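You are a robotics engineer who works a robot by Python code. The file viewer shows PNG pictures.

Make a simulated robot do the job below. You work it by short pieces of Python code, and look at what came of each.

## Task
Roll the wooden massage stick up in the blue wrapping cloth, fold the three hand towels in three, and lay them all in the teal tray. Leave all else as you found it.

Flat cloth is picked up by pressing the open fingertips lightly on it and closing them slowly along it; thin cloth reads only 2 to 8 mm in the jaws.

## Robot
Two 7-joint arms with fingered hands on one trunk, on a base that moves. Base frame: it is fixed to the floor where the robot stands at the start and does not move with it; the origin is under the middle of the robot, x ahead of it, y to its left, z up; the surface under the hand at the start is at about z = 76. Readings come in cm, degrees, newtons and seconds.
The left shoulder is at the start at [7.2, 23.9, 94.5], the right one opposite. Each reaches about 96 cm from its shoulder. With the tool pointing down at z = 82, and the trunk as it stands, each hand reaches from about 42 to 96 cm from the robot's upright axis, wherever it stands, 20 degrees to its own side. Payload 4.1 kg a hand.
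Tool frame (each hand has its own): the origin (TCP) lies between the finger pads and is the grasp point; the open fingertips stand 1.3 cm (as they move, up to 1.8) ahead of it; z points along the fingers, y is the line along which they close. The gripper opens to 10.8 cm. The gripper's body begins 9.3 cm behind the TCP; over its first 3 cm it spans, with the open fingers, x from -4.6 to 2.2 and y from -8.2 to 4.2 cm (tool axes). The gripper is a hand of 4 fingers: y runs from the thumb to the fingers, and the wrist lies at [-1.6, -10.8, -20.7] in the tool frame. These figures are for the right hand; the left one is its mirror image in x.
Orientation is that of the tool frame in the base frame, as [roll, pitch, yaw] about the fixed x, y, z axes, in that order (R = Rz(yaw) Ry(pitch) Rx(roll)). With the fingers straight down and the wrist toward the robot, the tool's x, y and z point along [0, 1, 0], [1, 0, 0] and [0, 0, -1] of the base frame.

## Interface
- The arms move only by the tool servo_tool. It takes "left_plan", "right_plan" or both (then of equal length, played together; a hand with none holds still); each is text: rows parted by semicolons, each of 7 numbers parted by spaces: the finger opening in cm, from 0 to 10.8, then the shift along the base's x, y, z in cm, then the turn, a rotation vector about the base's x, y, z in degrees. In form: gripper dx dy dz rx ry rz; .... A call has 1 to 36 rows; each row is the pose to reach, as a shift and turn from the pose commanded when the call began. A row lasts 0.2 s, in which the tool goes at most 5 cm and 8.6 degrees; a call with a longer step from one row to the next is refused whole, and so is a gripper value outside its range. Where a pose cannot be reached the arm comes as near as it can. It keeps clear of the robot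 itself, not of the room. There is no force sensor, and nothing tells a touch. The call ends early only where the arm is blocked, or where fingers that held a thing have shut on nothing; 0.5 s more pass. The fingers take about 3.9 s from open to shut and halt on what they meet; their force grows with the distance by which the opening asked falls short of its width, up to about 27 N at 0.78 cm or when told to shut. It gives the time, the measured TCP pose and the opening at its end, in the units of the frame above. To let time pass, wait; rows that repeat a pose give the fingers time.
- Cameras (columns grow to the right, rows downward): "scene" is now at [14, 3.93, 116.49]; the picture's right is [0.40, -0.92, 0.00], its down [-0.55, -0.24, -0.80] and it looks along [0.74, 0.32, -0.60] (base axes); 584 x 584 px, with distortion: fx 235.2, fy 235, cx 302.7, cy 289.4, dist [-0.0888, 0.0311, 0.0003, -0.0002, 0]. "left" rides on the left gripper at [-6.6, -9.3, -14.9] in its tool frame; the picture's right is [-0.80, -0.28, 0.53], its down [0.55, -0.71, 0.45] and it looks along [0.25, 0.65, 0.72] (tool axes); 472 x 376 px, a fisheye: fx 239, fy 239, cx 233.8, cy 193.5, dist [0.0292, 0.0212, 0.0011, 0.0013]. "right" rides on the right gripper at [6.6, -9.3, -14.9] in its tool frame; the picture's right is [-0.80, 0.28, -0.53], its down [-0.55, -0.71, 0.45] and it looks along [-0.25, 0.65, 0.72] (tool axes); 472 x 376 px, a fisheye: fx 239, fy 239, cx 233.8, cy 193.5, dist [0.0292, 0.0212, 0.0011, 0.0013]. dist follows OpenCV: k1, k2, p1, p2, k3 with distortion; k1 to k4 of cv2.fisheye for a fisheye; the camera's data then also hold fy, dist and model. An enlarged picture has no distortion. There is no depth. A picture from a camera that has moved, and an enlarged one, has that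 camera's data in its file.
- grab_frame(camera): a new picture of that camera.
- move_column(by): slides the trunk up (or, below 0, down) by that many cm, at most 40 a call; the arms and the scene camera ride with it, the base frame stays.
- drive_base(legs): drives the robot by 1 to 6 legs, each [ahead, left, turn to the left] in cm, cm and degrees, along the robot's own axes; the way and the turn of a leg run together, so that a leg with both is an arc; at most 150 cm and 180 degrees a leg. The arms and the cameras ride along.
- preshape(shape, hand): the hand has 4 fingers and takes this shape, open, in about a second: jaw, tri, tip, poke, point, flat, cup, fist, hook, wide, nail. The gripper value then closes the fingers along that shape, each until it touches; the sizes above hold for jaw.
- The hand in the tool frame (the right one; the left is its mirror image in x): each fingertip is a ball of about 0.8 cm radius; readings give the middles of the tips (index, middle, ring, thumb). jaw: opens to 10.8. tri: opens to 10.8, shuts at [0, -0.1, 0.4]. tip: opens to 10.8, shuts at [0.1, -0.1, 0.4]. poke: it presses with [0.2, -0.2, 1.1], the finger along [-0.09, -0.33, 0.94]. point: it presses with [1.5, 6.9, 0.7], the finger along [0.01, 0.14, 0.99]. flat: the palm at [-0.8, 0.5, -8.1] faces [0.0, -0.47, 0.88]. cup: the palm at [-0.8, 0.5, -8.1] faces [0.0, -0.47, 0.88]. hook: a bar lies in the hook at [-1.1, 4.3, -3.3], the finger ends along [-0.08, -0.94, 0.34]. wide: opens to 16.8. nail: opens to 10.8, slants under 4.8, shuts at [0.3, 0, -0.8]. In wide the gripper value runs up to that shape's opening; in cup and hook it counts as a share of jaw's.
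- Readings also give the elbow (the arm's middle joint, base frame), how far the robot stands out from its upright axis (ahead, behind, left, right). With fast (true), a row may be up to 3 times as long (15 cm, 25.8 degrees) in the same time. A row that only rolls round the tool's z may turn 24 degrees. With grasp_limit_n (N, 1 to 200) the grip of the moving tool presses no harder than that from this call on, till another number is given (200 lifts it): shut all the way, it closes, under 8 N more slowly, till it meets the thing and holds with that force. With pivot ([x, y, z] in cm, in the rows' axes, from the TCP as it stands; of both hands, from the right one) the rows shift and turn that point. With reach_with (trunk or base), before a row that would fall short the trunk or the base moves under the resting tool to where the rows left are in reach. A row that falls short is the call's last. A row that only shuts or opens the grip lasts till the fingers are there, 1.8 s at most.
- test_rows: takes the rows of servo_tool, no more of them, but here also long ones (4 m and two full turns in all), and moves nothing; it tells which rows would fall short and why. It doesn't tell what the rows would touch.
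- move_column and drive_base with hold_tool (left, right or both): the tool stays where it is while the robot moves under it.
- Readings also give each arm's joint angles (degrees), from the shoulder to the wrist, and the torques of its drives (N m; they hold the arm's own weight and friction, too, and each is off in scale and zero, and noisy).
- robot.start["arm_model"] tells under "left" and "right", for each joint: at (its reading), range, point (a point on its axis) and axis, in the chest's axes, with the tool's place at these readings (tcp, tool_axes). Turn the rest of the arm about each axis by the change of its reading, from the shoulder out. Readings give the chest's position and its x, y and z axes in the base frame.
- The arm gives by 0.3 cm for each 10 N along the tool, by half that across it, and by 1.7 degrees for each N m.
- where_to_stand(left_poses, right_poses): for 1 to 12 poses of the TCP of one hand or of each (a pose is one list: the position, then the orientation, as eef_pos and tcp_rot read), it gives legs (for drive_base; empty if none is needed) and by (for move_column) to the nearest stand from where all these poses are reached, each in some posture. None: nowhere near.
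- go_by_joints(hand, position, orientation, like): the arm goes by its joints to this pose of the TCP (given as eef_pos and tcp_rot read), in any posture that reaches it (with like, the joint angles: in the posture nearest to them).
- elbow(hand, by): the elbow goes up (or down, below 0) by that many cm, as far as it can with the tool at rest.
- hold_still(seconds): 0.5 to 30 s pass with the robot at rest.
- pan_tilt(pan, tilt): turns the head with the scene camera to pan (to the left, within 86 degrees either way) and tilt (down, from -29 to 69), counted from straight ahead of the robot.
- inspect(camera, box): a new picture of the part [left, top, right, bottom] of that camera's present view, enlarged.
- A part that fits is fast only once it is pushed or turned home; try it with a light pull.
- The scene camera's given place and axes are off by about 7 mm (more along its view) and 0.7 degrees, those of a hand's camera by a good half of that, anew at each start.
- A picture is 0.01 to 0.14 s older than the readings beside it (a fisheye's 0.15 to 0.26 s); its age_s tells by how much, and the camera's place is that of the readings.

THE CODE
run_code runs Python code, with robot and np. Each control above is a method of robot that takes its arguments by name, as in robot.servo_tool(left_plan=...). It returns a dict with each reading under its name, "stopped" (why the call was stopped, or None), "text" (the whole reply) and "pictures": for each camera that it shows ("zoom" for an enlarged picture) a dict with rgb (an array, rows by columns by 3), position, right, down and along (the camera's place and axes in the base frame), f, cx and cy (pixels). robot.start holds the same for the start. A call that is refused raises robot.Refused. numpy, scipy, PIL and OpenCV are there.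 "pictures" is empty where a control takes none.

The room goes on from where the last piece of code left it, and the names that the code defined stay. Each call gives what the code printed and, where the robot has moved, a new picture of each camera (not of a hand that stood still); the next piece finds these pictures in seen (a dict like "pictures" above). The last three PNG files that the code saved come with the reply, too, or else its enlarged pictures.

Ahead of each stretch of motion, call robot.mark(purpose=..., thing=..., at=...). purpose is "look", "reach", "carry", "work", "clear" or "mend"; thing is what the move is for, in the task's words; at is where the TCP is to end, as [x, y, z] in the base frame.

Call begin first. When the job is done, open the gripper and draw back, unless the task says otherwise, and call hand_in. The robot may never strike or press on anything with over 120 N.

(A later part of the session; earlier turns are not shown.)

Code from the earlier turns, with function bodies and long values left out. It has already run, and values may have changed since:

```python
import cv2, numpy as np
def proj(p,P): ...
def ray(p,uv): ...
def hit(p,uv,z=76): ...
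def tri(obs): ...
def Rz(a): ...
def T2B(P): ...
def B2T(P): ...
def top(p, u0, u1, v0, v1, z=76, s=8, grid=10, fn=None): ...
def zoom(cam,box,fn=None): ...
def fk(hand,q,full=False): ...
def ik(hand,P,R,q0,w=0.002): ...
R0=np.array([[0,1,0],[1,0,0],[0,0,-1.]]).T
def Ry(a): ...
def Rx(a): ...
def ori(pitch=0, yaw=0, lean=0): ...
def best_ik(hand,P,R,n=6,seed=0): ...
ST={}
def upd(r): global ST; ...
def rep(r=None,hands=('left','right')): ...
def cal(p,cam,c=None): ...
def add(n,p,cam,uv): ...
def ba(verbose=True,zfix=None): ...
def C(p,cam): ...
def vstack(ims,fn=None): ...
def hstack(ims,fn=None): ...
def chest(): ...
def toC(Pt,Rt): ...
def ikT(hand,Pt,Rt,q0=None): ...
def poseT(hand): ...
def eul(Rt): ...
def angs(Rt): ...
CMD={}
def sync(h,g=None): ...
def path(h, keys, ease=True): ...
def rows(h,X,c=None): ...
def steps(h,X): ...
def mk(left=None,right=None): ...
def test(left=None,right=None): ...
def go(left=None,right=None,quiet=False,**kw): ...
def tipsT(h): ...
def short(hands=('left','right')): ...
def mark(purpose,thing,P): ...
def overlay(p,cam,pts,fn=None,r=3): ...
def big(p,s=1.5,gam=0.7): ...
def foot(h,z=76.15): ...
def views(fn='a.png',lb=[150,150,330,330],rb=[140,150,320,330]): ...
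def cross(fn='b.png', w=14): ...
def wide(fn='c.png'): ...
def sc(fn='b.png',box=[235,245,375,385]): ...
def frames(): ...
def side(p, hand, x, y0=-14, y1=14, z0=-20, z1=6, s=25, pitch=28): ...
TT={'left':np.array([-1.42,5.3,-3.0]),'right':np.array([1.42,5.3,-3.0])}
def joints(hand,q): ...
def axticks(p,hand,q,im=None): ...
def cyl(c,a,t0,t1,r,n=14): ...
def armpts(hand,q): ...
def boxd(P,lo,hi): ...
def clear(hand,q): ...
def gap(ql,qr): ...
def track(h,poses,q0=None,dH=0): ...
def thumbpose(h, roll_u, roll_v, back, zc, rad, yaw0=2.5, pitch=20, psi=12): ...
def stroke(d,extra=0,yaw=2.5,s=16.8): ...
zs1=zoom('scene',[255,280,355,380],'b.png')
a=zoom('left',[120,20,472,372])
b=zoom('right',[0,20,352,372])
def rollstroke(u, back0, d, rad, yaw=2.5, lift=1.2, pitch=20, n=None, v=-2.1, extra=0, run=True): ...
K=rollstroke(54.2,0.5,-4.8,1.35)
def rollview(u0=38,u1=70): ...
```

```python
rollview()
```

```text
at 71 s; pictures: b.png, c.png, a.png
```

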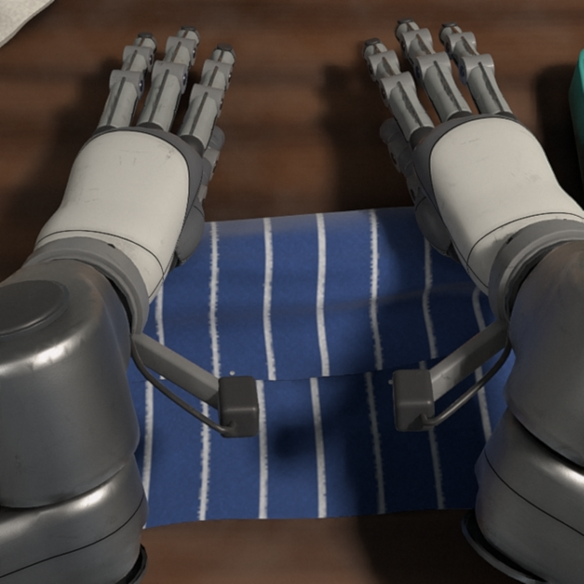

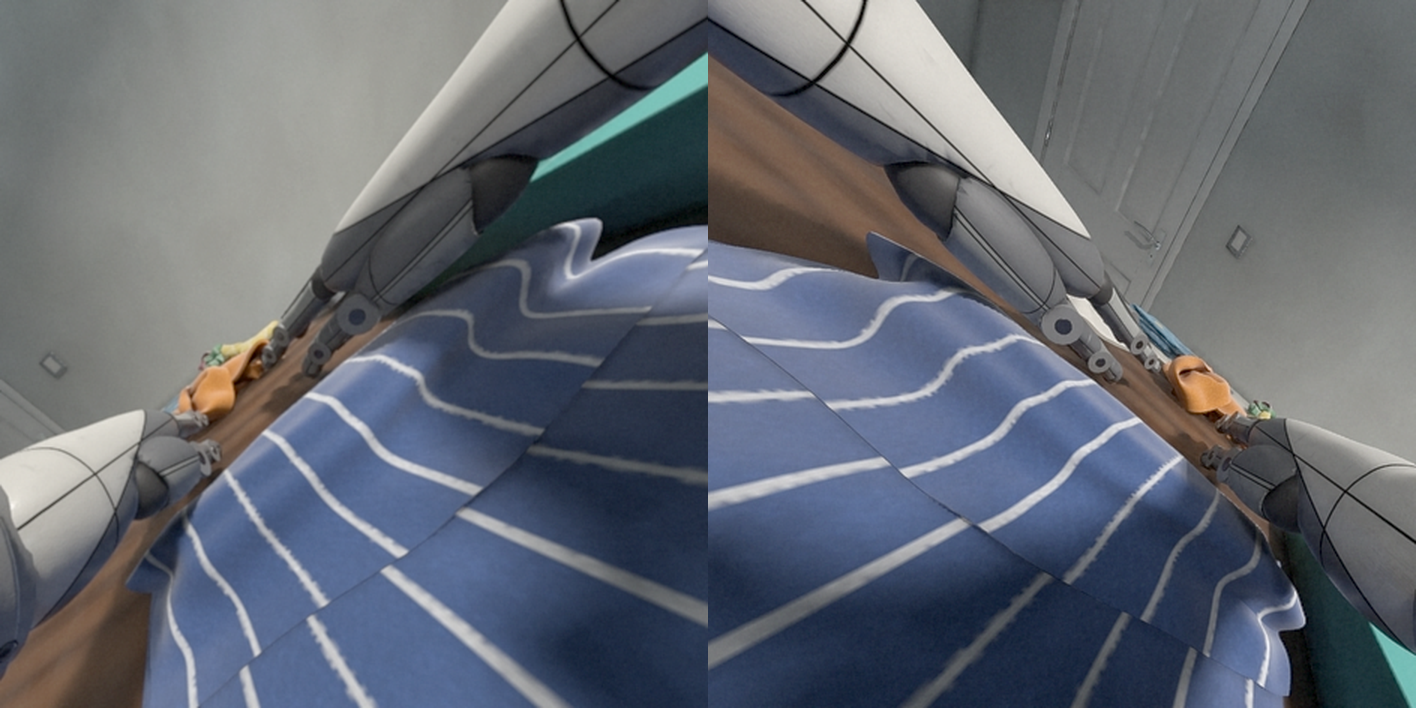

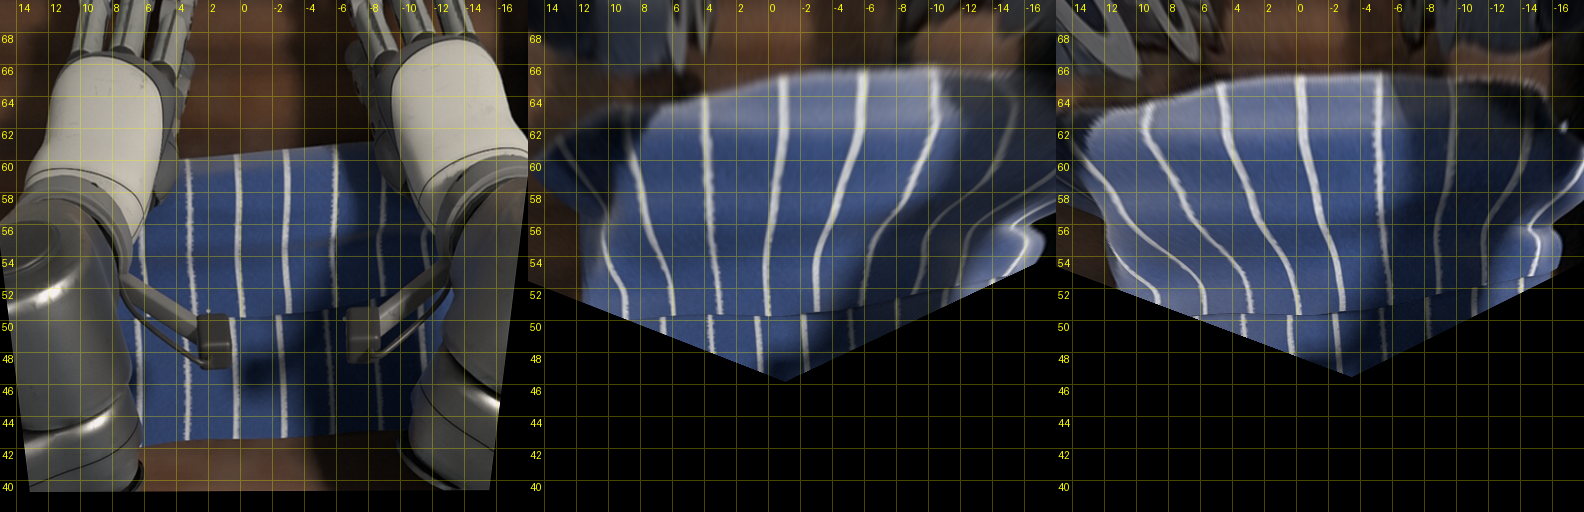

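```python
def rollstroke(u,back0,d,rad,yaw=2.5,lift=1.2,pitch=20,n=None,v=-2.1,extra=0,dvs=(5.5,-5.0),psis=(13,7),dd=(0,0)):
    K={}
    for h,dv,psi,d2 in zip(('left','right'),dvs,psis,dd):
        uu=u-dv*np.tan(np.radians(yaw))
        P1,A=thumbpose(h,uu,v+dv,back0,77.7,rad,yaw0=yaw,pitch=pitch,psi=psi)
        c=CMD[h][:3]; dist=np.linalg.norm(P1-c); m=max(2,int(round(dist/2.2)))
        nn=n or int(round(abs(d)*2.6))+1
        K[h]=[(2,c+[0,0,lift]+(P1-c)*0.12,None,10.8),(2+m,P1+[0,0,lift]-(P1-c)*0.08,A,10.8),(5+m,P1,A,10.8),(5+m+nn,P1+stroke(d+d2,extra,yaw,(36.5-pitch)*1.02),A,10.8)]
    K['right']=[(a[0],)+b[1:] for a,b in zip(K['left'],K['right'])]
    T={}
    for h in K:
        t=T[h]=track(h,[(k[1],k[2] or CMD[h][3:6]) for k in K[h][1:]]); print(h,[(float(c['table']),float(c['tray'])) for q,e,c in t],[round(e,2) for q,e,c in t],'end',K[h][-1][1],'thumb z',(K[h][-1][1]+ori(*K[h][-1][2])@TT[h])[2]-0.8)
    print('gap',[float(gap(a[0],b[0])) for a,b in zip(T['left'],T['right'])],'cams',[K[h][-1][1]+ori(*K[h][-1][2])@[s*6.6,-9.3,-14.9] for h,s in (('left',-1),('right',1))])
    return K
K=rollstroke(58.0,0.6,-5.3,1.25,yaw=4,pitch=17,extra=-0.05)
```

```text
left [(6.3, 22.8), (5.5, 22.9), (2.8, 21.6)] [0.0, 0.0, 0.0] end [65.21  6.14 73.15] thumb z 76.77327619902906
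right [(6.7, 8.1), (5.7, 7.4), (3.1, 1.4)] [0.0, 0.0, 0.0] end [66.01 -8.42 73.16] thumb z 76.7773680723478
gap [8.0, 8.2, 8.3] cams [array([51.09,  1.69, 84.68]), array([51.74, -4.47, 84.69])]
at 71 s; pictures: none, as the robot has not moved
```

```python
mark('mend','blue wrapping cloth',K['left'][-1][1])
r=go(left=K['left'],right=K['right'])
print(clear('right',ST['right_joint angles']))
```

```text
t 76.2 left P [65.21  6.1  73.12] A [16.9 -8.8 -0.1] err [-0.01 -0.04 -0.03] w 0.0 cmd 10.8 q [ 18  24 -59  97 -22 -57  70] tq [12.96  0.48  4.31  8.36 -1.67  0.52  0.02]
     tool tips [[-1.32, 10.34, -2.55], [1.07, 11.4, -2.11], [3.5, 10.48, -2.57], [-1.38, 5.36, -2.98]] tip z [77.77 77.65 77.82 76.73]
t 76.2 right P [65.97 -8.44 73.16] A [17.2 11.  -0.3] err [-0.04 -0.02  0.  ] w 0.0 cmd 10.8 q [ 12  21 -49  97 -20 -51  56] tq [12.04  1.    5.06  8.65 -1.4   0.81  0.18]
     tool tips [[1.17, 10.36, -2.61], [-1.03, 11.45, -2.12], [-3.45, 10.49, -2.53], [1.43, 5.33, -3.02]] tip z [77.91 77.78 77.9  76.81]
{'table': np.float64(3.1), 'tray': np.float64(1.5), 'W': array([ 49.9, -13.2,  89.9]), 'a6': array([-0.58,  0.45, -0.68])}
at 76 s; pictures: scene, right, left
```

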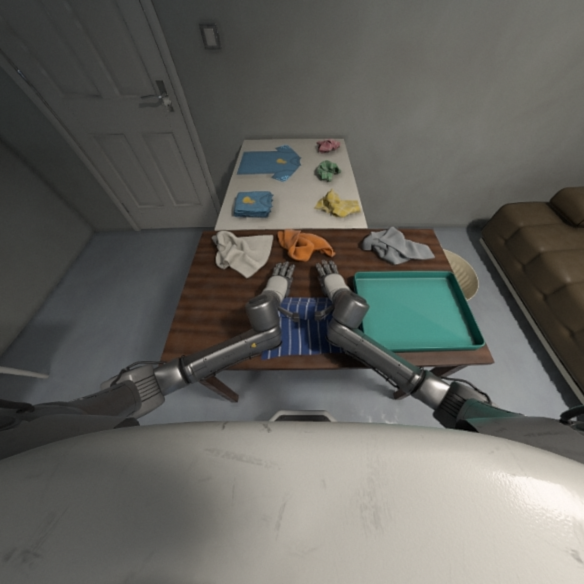

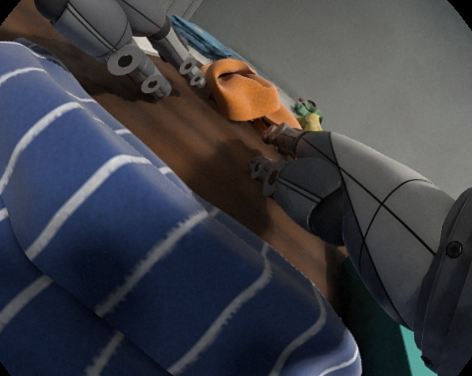

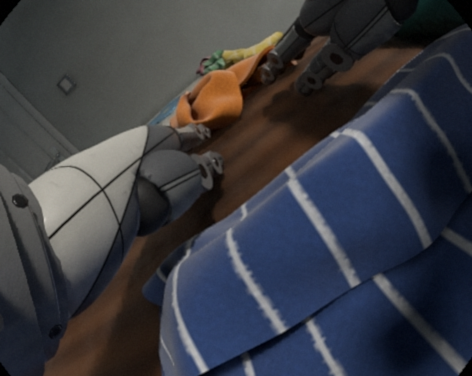

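```python
rollview()
```

```text
at 76 s; pictures: b.png, c.png, a.png
```

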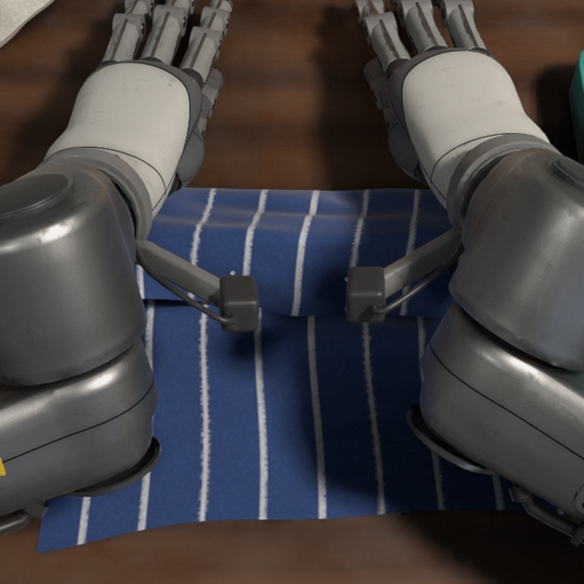

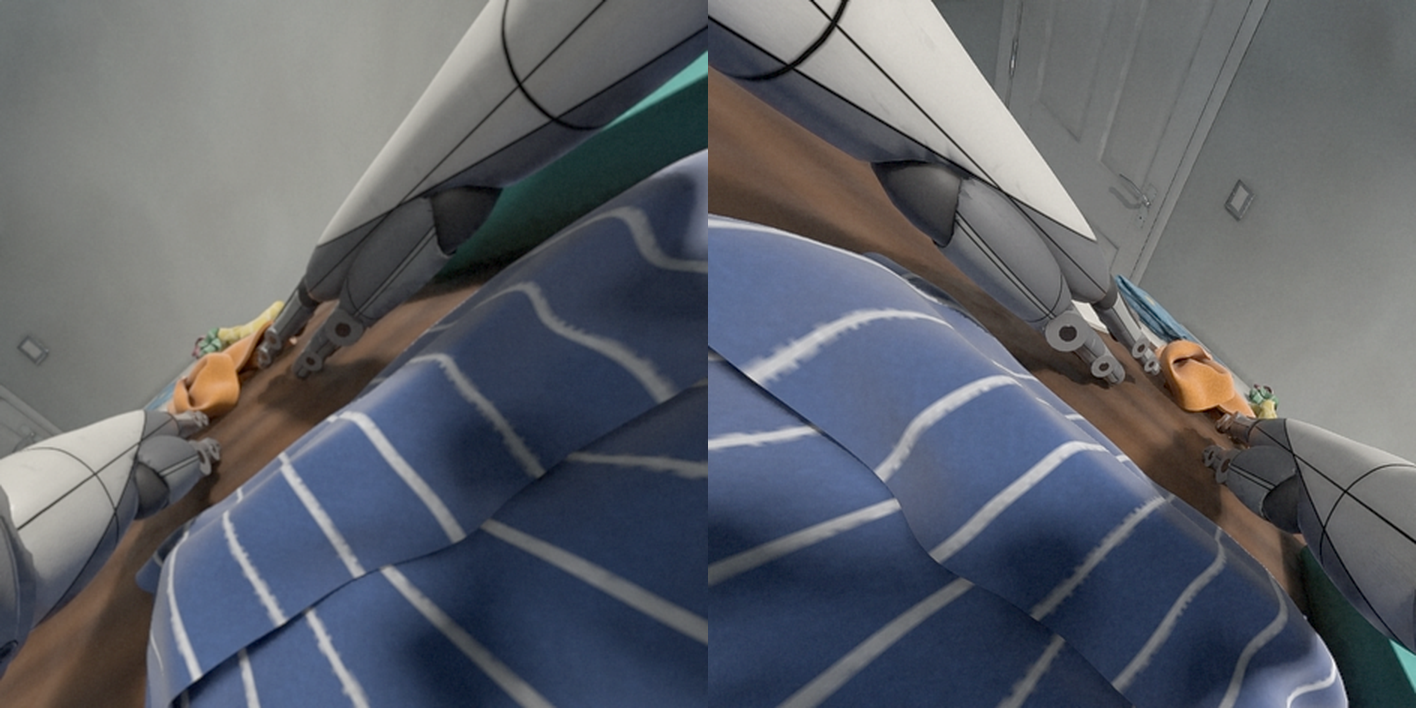

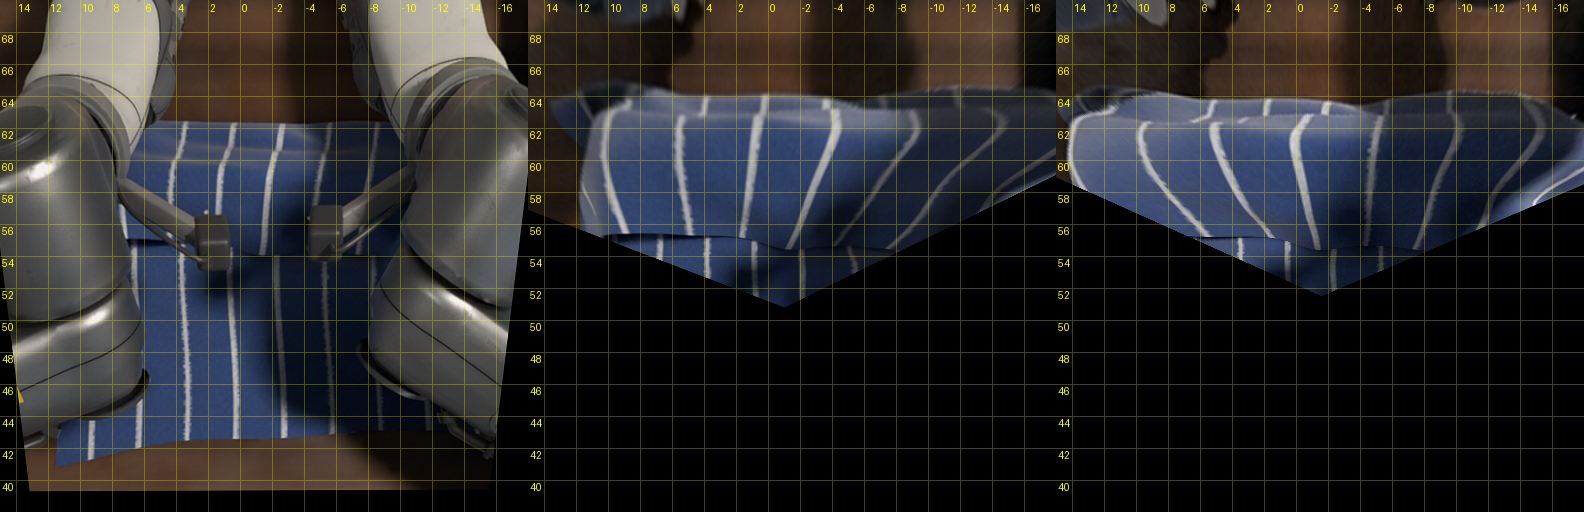

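```python
K=rollstroke(58.3,5.4,2.6,1.25,yaw=2.5,pitch=21.5,extra=-0.15,n=9,psis=(13,9),lift=1.4)
mark('work','blue wrapping cloth',K['left'][-1][1])
# press first, so the pressure can be read
r=go(left=K['left'][:3],right=K['right'][:3]); print(clear('right',ST['right_joint angles']),clear('left',ST['left_joint angles']))
```

```text
left [(3.0, 21.6), (1.6, 21.7), (3.5, 23.0)] [0.0, 0.0, 0.0] end [55.12  4.34 74.08] thumb z 78.0150694773129
right [(3.4, 4.4), (2.0, 4.2), (3.7, 6.3)] [0.0, 0.0, 0.0] end [55.59 -8.41 74.08] thumb z 78.01693338539494
gap [8.1, 8.4, 8.4] cams [array([40.04,  0.43, 84.54]), array([40.44, -4.76, 84.54])]
t 78.2 left P [60.18  4.56 73.62] A [ 21.2 -10.6   0.1] err [-0.04 -0.01  0.07] w 0.0 cmd 10.8 q [ 12  24 -61 101 -33 -57  73] tq [ 9.11  0.44  3.08  8.48 -1.26  0.32 -0.03]
     tool tips [[-1.32, 10.34, -2.55], [1.07, 11.4, -2.11], [3.5, 10.48, -2.57], [-1.38, 5.36, -2.98]] tip z [78.93 78.91 79.01 77.53]
t 78.2 right P [60.66 -8.16 73.69] A [21.5 11.5  0. ] err [-0.04  0.03  0.14] w 0.0 cmd 10.8 q [  4  22 -50 103 -31 -48  60] tq [ 8.92  1.82  2.99  7.69 -0.75  0.25 -0.01]
     tool tips [[1.17, 10.36, -2.61], [-1.03, 11.45, -2.12], [-3.45, 10.49, -2.53], [1.42, 5.34, -3.03]] tip z [79.12 79.06 79.09 77.67]
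{'table': np.float64(2.2), 'tray': np.float64(4.3), 'W': array([ 43.5, -13.4,  89.1]), 'a6': array([-0.54,  0.41, -0.74])} {'table': np.float64(1.9), 'tray': np.float64(21.6), 'W': array([43. ,  9.3, 89.1]), 'a6': array([-0.55, -0.19, -0.82])}
at 78 s; pictures: scene, right, left
```

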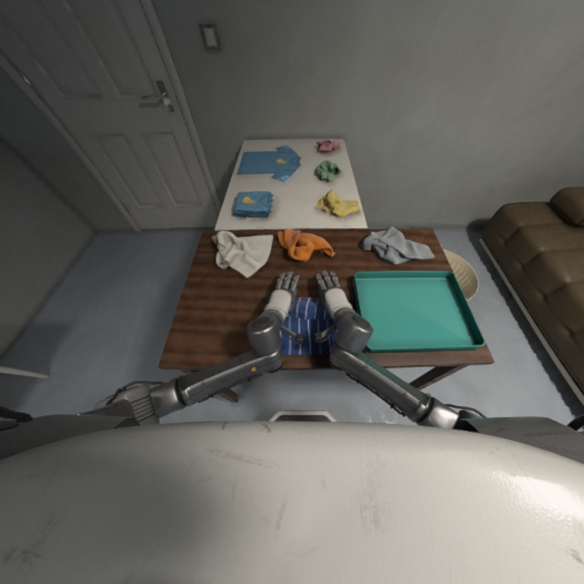

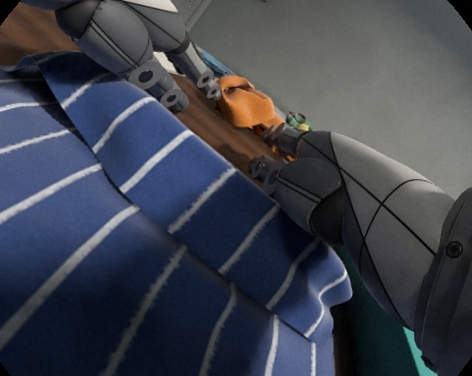

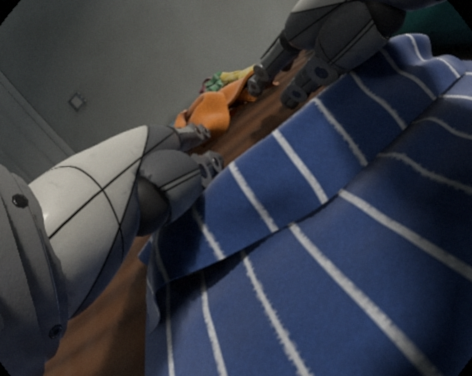

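```python
D=stroke(2.6,-0.25,2.5,15.3)
r=go(left=[(9,CMD['left'][:3]+D+[0,0,-0.05],None,10.8)],right=[(9,CMD['right'][:3]+D,None,10.8)])
```

```text
t 80.5 left P [55.1   4.4  73.91] A [ 21.1 -10.5   0.2] err [-0.02  0.05 -0.02] w 0.0 cmd 10.8 q [  7  25 -64 107 -38 -60  73] tq [ 7.62 -0.22  2.88  9.37 -1.68  0.5   0.07]
     tool tips [[-1.32, 10.34, -2.55], [1.07, 11.4, -2.11], [3.5, 10.48, -2.57], [-1.38, 5.36, -2.98]] tip z [79.21 79.19 79.29 77.81]
t 80.5 right P [55.59 -8.41 73.99] A [21.5 11.5 -0.1] err [-0.01  0.01  0.01] w 0.0 cmd 10.8 q [ -2  23 -51 109 -35 -50  60] tq [ 7.38 -0.01  4.09 10.21 -1.42  0.55  0.2 ]
     tool tips [[1.17, 10.36, -2.61], [-1.03, 11.45, -2.12], [-3.45, 10.49, -2.53], [1.42, 5.24, -2.99]] tip z [79.41 79.36 79.39 77.89]
at 81 s; pictures: scene, right, left
```

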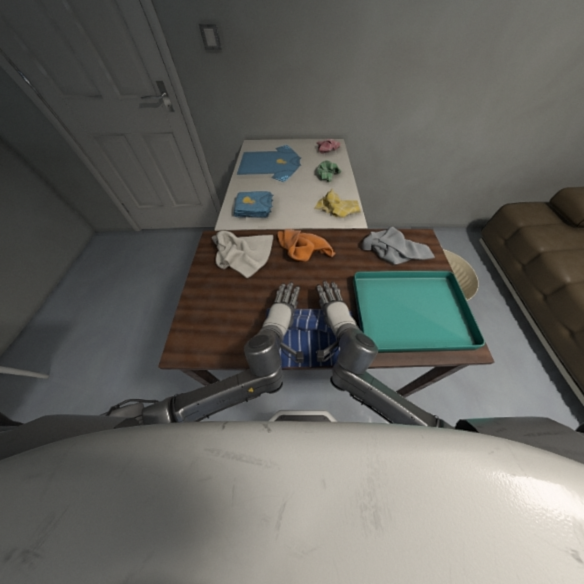

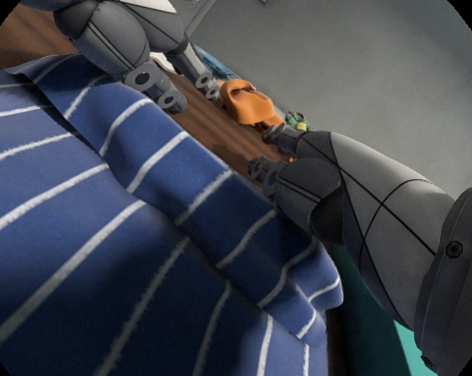

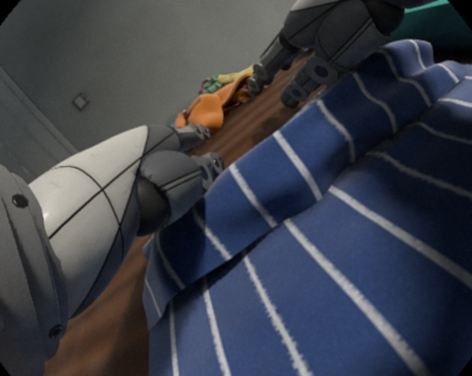

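```python
rollview(36,66)
```

```text
at 82 s; pictures: b.png, c.png, a.png
```

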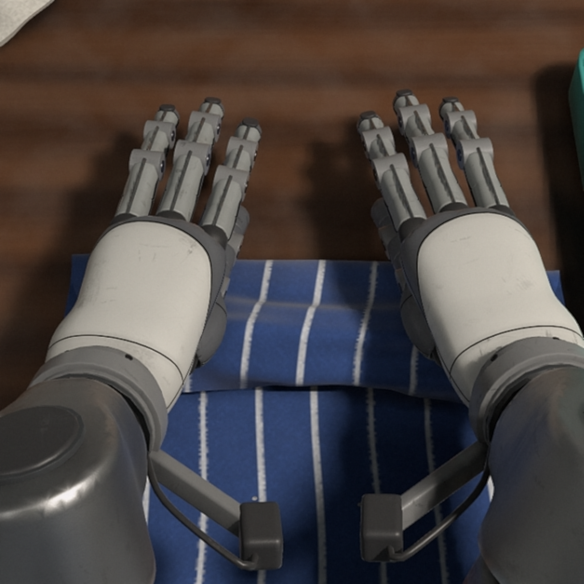

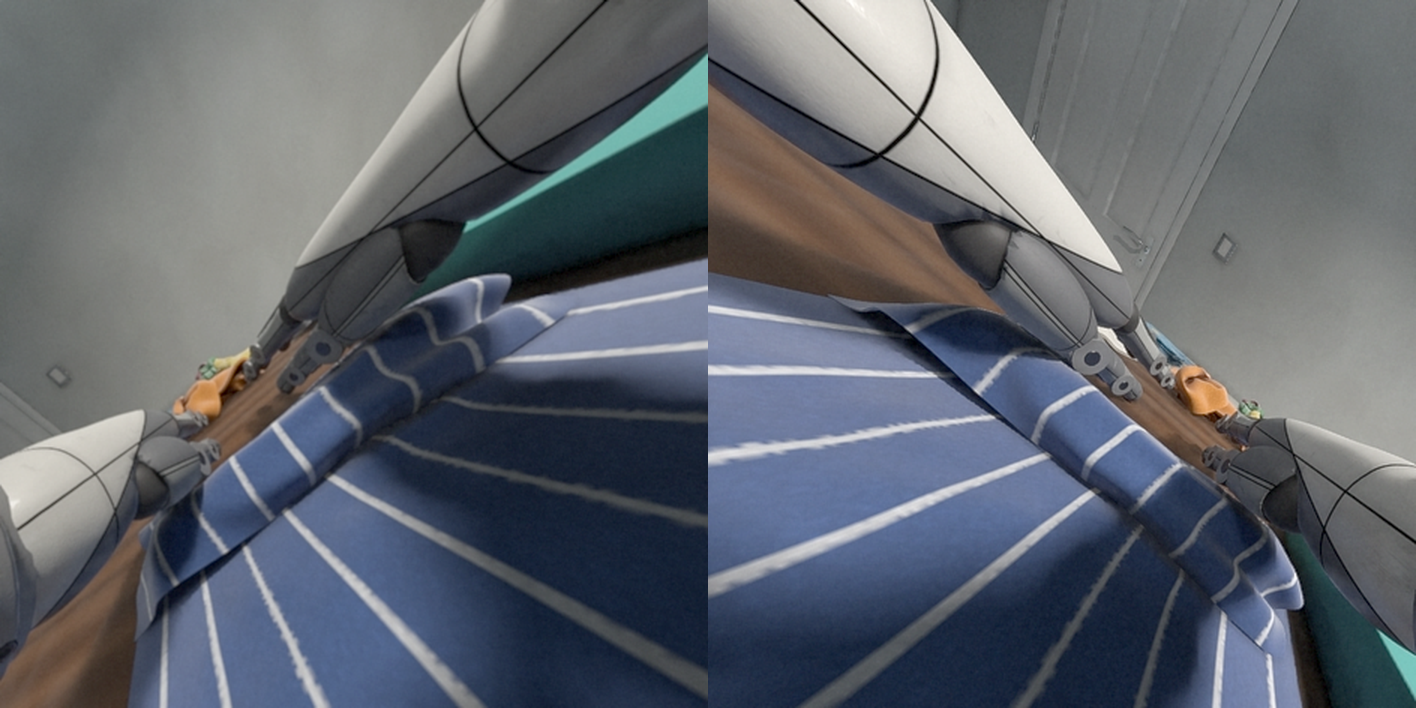

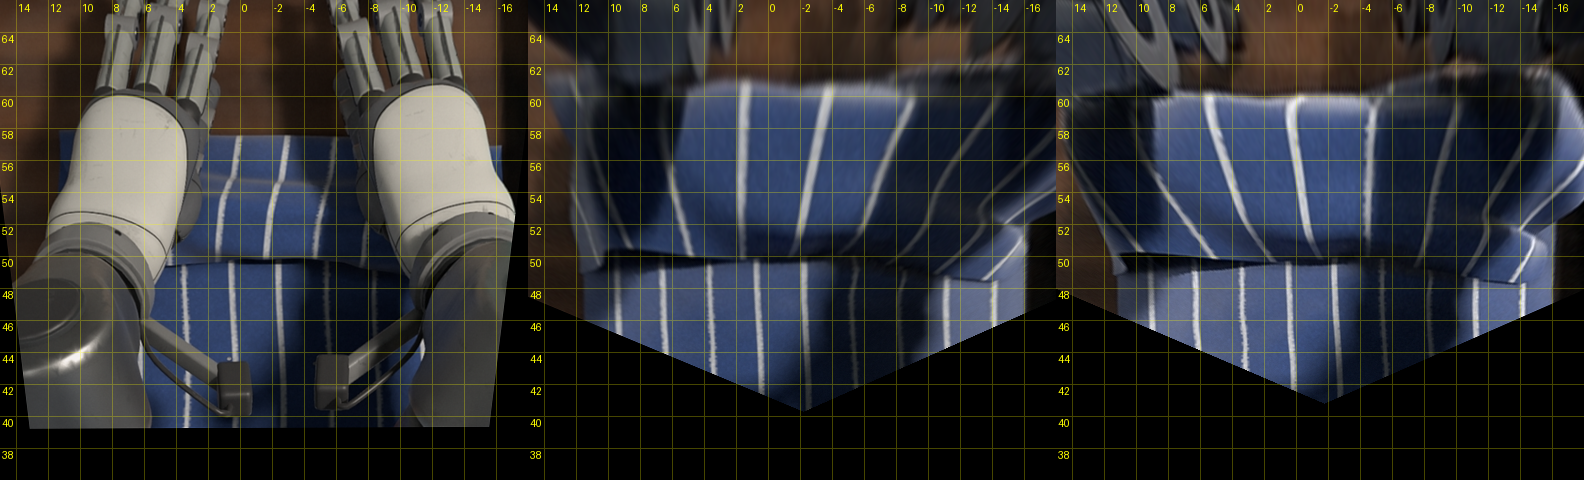

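```python
def gp(h,c,pitch,g,yaw0=0,dv=6.8,lean=12,dy=0,zt=0.35):
    s=1 if h=='left' else -1
    Ru=Rz(yaw0)@Ry(-pitch); R=Ru@Rx(-s*lean)@R0
    P=np.array(c,float)+Rz(yaw0)@[0,s*dv,0]+Ru@[dy,0,zt]
    return np.r_[P,angs(R),g]
c=[53,-2.1,79.1]
for dH in (0,8):
  T={}
  for h in ('left','right'):
    ps=[gp(h,c,p,4) for p in (20,0,22,45,22,0,-22,-35,-45)]
    T[h]=track(h,[(x[:3],x[3:6]) for x in ps],dH=dH)
    for p,(q,e,cl) in zip((20,0,22,45,22,0,-22,-35,-45),T[h]): print(dH,h,p,q.round(0),round(e,2),cl['table'],cl['tray'],cl['W'])
  print('gap',[float(gap(T['left'][i][0],T['right'][j][0])) for i,j in ((1,1),(3,3),(3,8),(8,3),(4,6),(5,5),(8,8))])
test(left=np.array([gp('left',c,p,10.8) for p in (20,0,22,45,22,0,-22,-35,-45)]),right=np.array([gp('right',c,p,10.8) for p in (20,0,22,45,22,0,-22,-35,-45)]))
```

```text
0 left 20 [  3.  26. -60. 118. -35. -64.  76.] 0.0 9.2 24.5 [35.9 10.6 94.4]
0 left 0 [ 11.  24. -56. 123.  -6. -82.  69.] 0.0 10.5 24.9 [42.2 10.6 99.4]
0 left 22 [  3.  27. -61. 117. -38. -63.  79.] 0.0 8.7 24.8 [35.4 10.6 93.8]
0 left 45 [  5.  31. -69. 104. -74. -59. 110.] 0.0 4.2 26.9 [31.  10.6 85.8]
0 left 22 [ 12.  33. -71. 118. -37. -69.  91.] 0.0 8.2 26.5 [35.4 10.6 93.8]
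0 left 0 [ 20.  33. -67. 124.  -3. -81.  83.] 0.0 11.2 26.5 [42.2 10.6 99.4]
0 left -22 [ 27.  31. -58. 121.  28. -90.  79.] 0.0 12.9 28.1 [ 50.5  10.6 101.9]
0 left -35 [ 31.  29. -53. 115.  44. -94.  77.] 0.0 13.7 29.1 [ 55.7  10.6 101.9]
0 left -45 [ 33.  27. -50. 108.  55. -98.  75.] 0.0 14.2 29.4 [ 59.7  10.6 101.1]
0 right 20 [ -7.  23. -48. 121. -31. -56.  63.] 0.0 9.9 11.3 [ 35.9 -14.8  94.4]
0 right 0 [  4.  22. -46. 125.  -5. -80.  57.] 0.0 12.3 12.5 [ 42.2 -14.8  99.3]
0 right 22 [ -8.  23. -48. 120. -34. -53.  65.] 0.0 9.3 11.1 [ 35.4 -14.8  93.8]
0 right 45 [ -4.  32. -57. 105. -79. -47. 111.] 0.0 4.2 8.0 [ 31.  -14.8  85.8]
0 right 22 [  6.  36. -64. 120. -36. -62.  87.] 0.0 8.3 10.1 [ 35.4 -14.8  93.8]
0 right 0 [ 16.  37. -62. 126.  -2. -78.  79.] 0.0 12.2 11.4 [ 42.2 -14.8  99.3]
0 right -22 [ 25.  35. -55. 123.  30. -88.  76.] 0.0 13.4 10.1 [ 50.5 -14.8 101.9]
0 right -35 [ 29.  33. -50. 117.  46. -94.  74.] 0.0 14.4 10.5 [ 55.7 -14.8 101.9]
0 right -45 [ 32.  31. -48. 110.  57. -97.  72.] 0.0 14.7 10.8 [ 59.7 -14.8 101.1]
gap [6.8, 14.5, 23.6, 23.7, 14.3, 11.3, 8.9]
8 left 20 [  1.  25. -60. 104. -42. -52.  87.] 0.0 8.8 25.9 [35.9 10.6 94.4]
8 left 0 [ 10.  26. -61. 111. -10. -68.  75.] 0.0 14.4 25.5 [42.2 10.6 99.4]
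8 left 22 [  3.  27. -64. 103. -46. -53.  93.] 0.0 8.2 26.7 [35.4 10.6 93.8]
8 left 45 [  7.  29. -73.  88. -81. -60. 126.] 0.0 3.6 26.0 [31.  10.6 85.8]
8 left 22 [ 13.  32. -76. 103. -43. -61. 104.] 0.0 7.9 27.7 [35.4 10.6 93.8]
8 left 0 [ 22.  34. -76. 112.  -8. -69.  93.] 0.0 13.7 27.7 [42.2 10.6 99.4]
8 left -22 [ 30.  34. -70. 111.  26. -74.  85.] 0.0 19.3 28.7 [ 50.5  10.6 101.9]
8 left -35 [ 35.  32. -67. 105.  44. -77.  80.] 0.0 20.8 29.4 [ 55.7  10.6 101.9]
8 left -45 [ 37.  30. -64.  98.  57. -80.  75.] 0.0 19.8 29.4 [ 59.7  10.6 101.1]
8 right 20 [ -9.  21. -47. 106. -39. -42.  72.] 0.0 9.4 11.0 [ 35.9 -14.8  94.4]
8 right 0 [  1.  23. -49. 113.  -9. -66.  61.] 0.0 15.1 14.2 [ 42.2 -14.8  99.3]
8 right 22 [-10.  20. -46. 105. -43. -40.  73.] 0.0 8.9 10.7 [ 35.4 -14.8  93.8]
8 right 45 [ -1.  31. -61.  90. -89. -49. 128.] 0.0 3.6 7.7 [ 31.  -14.8  85.8]
8 right 22 [  7.  36. -69. 105. -45. -55. 101.] 0.0 8.0 9.2 [ 35.4 -14.8  93.8]
8 right 0 [ 18.  38. -71. 114.  -8. -65.  89.] 0.0 13.8 12.3 [ 42.2 -14.8  99.3]
8 right -22 [ 28.  38. -68. 113.  27. -73.  82.] 0.0 19.4 16.1 [ 50.5 -14.8 101.9]
8 right -35 [ 32.  36. -65. 107.  45. -76.  77.] 0.0 21.3 17.3 [ 55.7 -14.8 101.9]
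8 right -45 [ 36.  34. -63. 100.  58. -80.  72.] 0.0 19.8 15.8 [ 59.7 -14.8 101.1]
gap [7.9, 12.9, 23.6, 23.7, 14.2, 14.6, 8.9]
rows 9 {'left': (np.float64(5.95), np.float64(23.0)), 'right': (np.float64(6.1), np.float64(23.0))}
every row is in reach
left fingertips at the last pose, as now bent (base frame): [[57.3, 25.4, 74.0], [56.5, 27.5, 72.5], [55.1, 29.6, 73.2], [54.2, 24.3, 77.8]]
right fingertips at the last pose, as now bent (base frame): [[61.5, 14.0, 74.0], [62.3, 12.0, 72.6], [62.6, 9.5, 73.2], [58.4, 12.9, 77.9]]
at 82 s; pictures: scene
```

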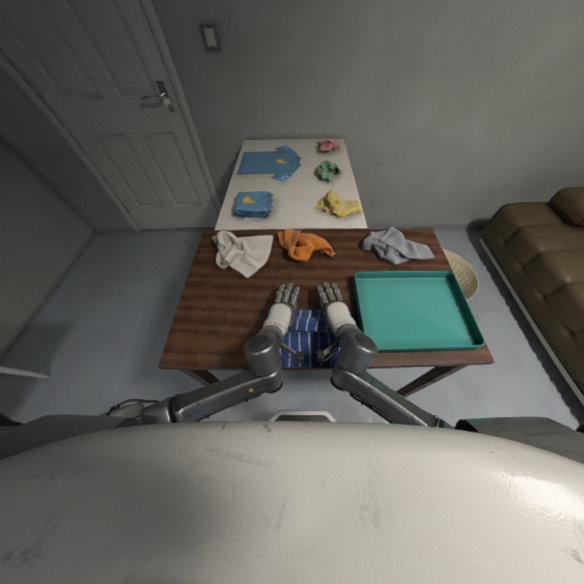

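```python
xl=gp('left',[53.6,-2.1,85],5,10.8,dv=7.6); xr=gp('right',[53.6,-2.1,85],5,10.8,dv=7.6)
mark('mend','blue wrapping cloth',xl[:3])
r=go(left=[(3,CMD['left'][:3]+[0,0,3],None,10.8),(9,xl[:3],xl[3:6],10.8)],right=[(3,CMD['right'][:3]+[0,0,3],None,10.8),(9,xr[:3],xr[3:6],10.8)],quiet=True)
upd(robot.preshape(shape='jaw',hand='left')); upd(robot.preshape(shape='jaw',hand='right')); short()
```

```text
t 85.6 left P [53.49  5.47 85.38] A [  5.2  -1.3 -11.9] err [-0.08 -0.03  0.03] w 10.39 cmd 10.8 q [ 12  24 -54 131  -9 -87  65] tq [ 9.53  0.1   3.37  7.98 -1.61  0.67  0.04]
     tool tips [[-0.9, 6.05, 0.35], [1.01, 6.19, 0.43], [2.74, 6.15, 0.0], [0.7, -6.07, 0.25]] tip z [84.96 84.5  84.56 83.65]
t 85.6 right P [53.51 -9.7  85.37] A [ 5.2  1.2 11.8] err [-0.06  0.    0.02] w 10.6 cmd 10.8 q [  4  22 -44 133  -7 -85  54] tq [ 9.27  1.19  3.66  8.65 -1.25  0.79  0.05]
     tool tips [[0.82, 5.92, 0.52], [-0.95, 6.37, 0.41], [-2.75, 7.01, -0.24], [-0.63, -5.35, 0.4]] tip z [84.76 84.54 84.86 83.58]
at 86 s; pictures: scene, right, left
```

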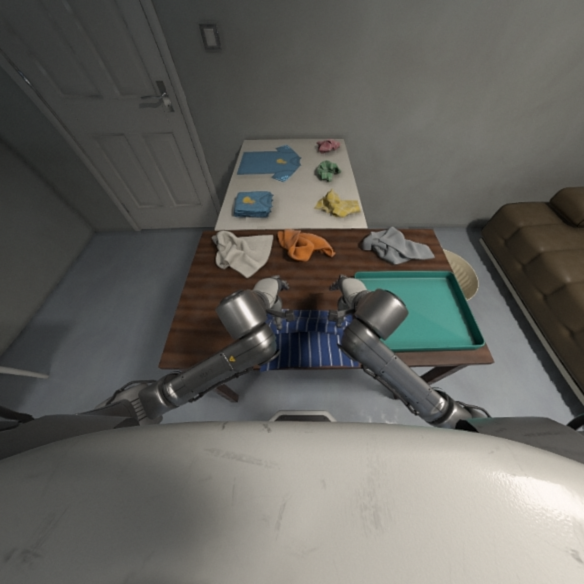

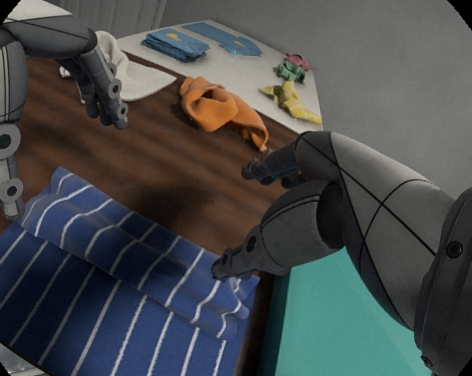

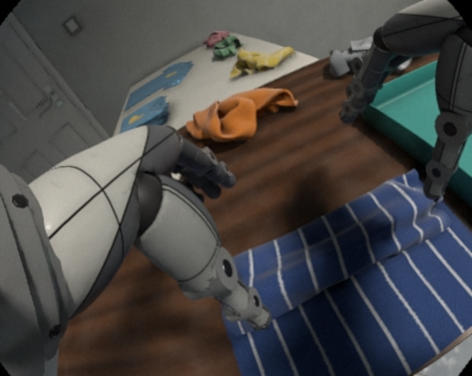

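```python
zs1=zoom('scene',[255,280,355,380],'b.png'); a=zoom('left',[150,60,472,376]); b=zoom('right',[0,60,322,376]); hstack([big(a),big(b)],'c.png')
hstack([top(C(zs1,'scene'),36,64,-18,15,z=79.0,s=16,grid=2),top(C(a,'left'),36,64,-18,15,z=79.0,s=16,grid=2),top(C(b,'right'),36,64,-18,15,z=79.0,s=16,grid=2)],'a.png')
```

```text
at 86 s; pictures: b.png, c.png, a.png
```

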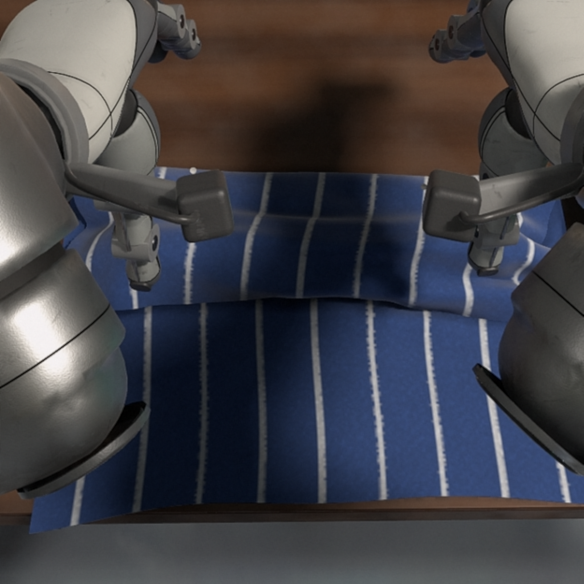

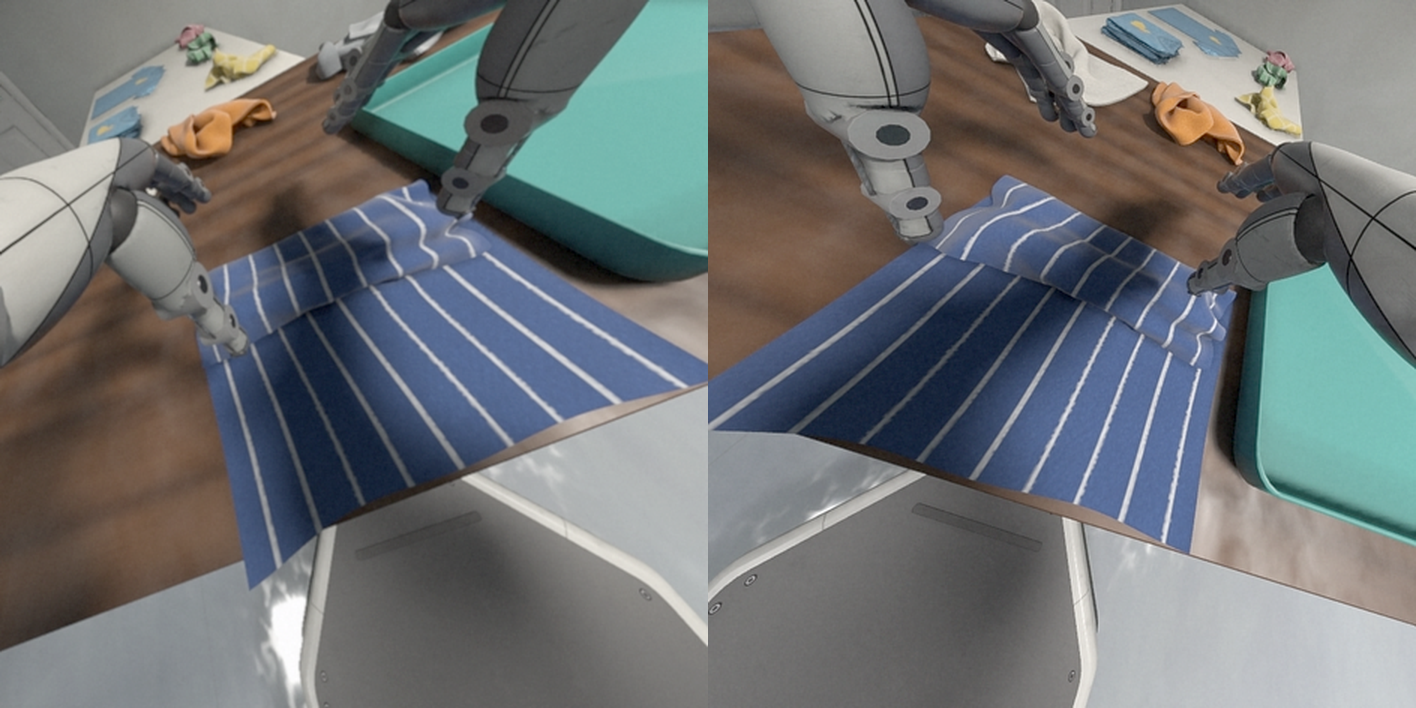

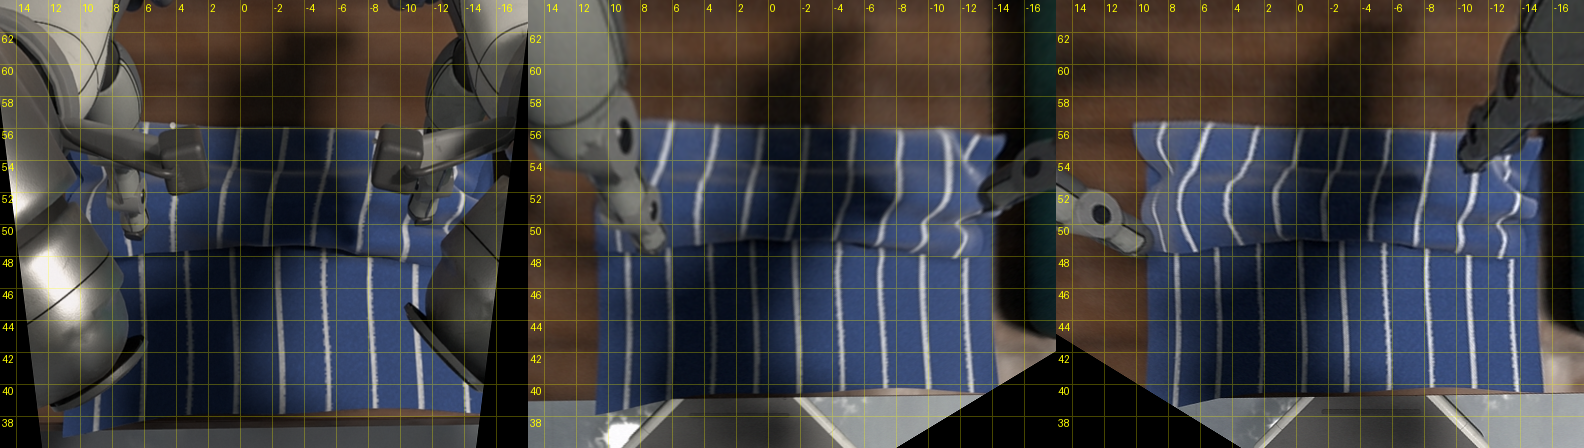

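```python
c0=np.array([53.0,-2.1,77.55])
def key(t,x): return (t,x[:3],x[3:6],x[6])
KK={}
for h in ('left','right'):
    KK[h]=[key(6,gp(h,c0+[0.5,0,3.5],1,7.8)),key(10,gp(h,c0+[0.5,0,0],0,6.8)),key(16,gp(h,c0,0,3.6)),key(19,gp(h,c0,0,2.0)),key(20,gp(h,c0,0,2.0))]
mark('reach','wooden massage stick in the blue wrapping cloth',KK['left'][-1][1])
r=go(left=KK['left'],right=KK['right'],grasp_limit_n=14)
```

```text
t 91.7 left P [52.99  4.7  77.91] A [  0.1  -0.3 -11.8] err [-0.01 -0.    0.01] w 3.14 cmd 2.0 q [  9  23 -55 121  -8 -80  66] tq [ 9.07 -0.26  2.97  9.24 -1.61  0.81  0.08]
     tool tips [[-0.9, 2.41, 0.42], [0.98, 2.45, 0.35], [2.78, 2.13, 0.13], [0.07, -2.2, 0.33]] tip z [76.89 76.57 76.42 76.77]
t 91.7 right P [53.02 -8.93 77.94] A [-0.1  0.2 11.9] err [ 0.02 -0.03  0.04] w 3.14 cmd 2.0 q [  2  21 -45 124  -6 -77  55] tq [ 7.25  1.15  2.76  8.64 -0.92  0.63  0.1 ]
     tool tips [[0.77, 2.39, 0.43], [-1.05, 2.4, 0.44], [-2.77, 2.31, 0.11], [-0.08, -2.34, 0.33]] tip z [76.87 76.49 76.46 76.8 ]
at 92 s; pictures: scene, right, left
```

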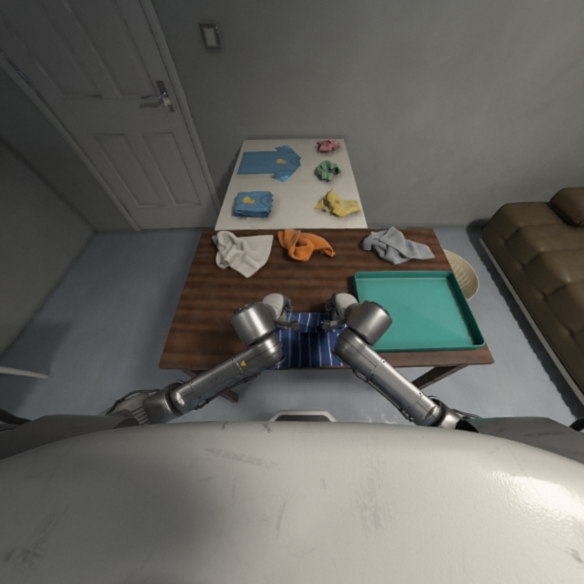

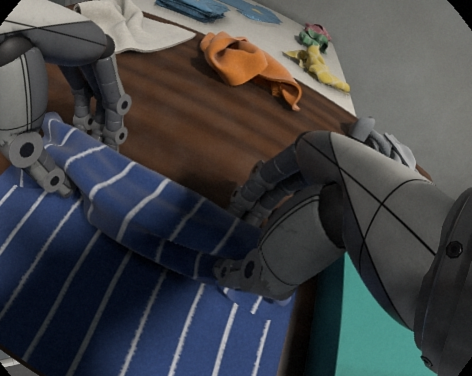

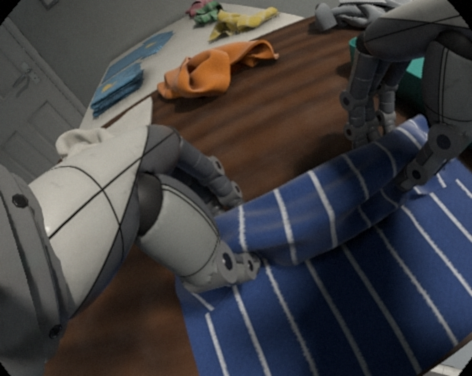

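```python
c=cross('c.png',w=20)
hstack([side(C(c[0],'right'),'left',0,-12,8,-12,4,s=30,pitch=0),side(C(c[1],'left'),'right',0,-12,8,-12,4,s=30,pitch=0)],'a.png')
zs1=zoom('scene',[255,280,355,380],'b.png')
```

```text
at 92 s; pictures: c.png, a.png, b.png
```

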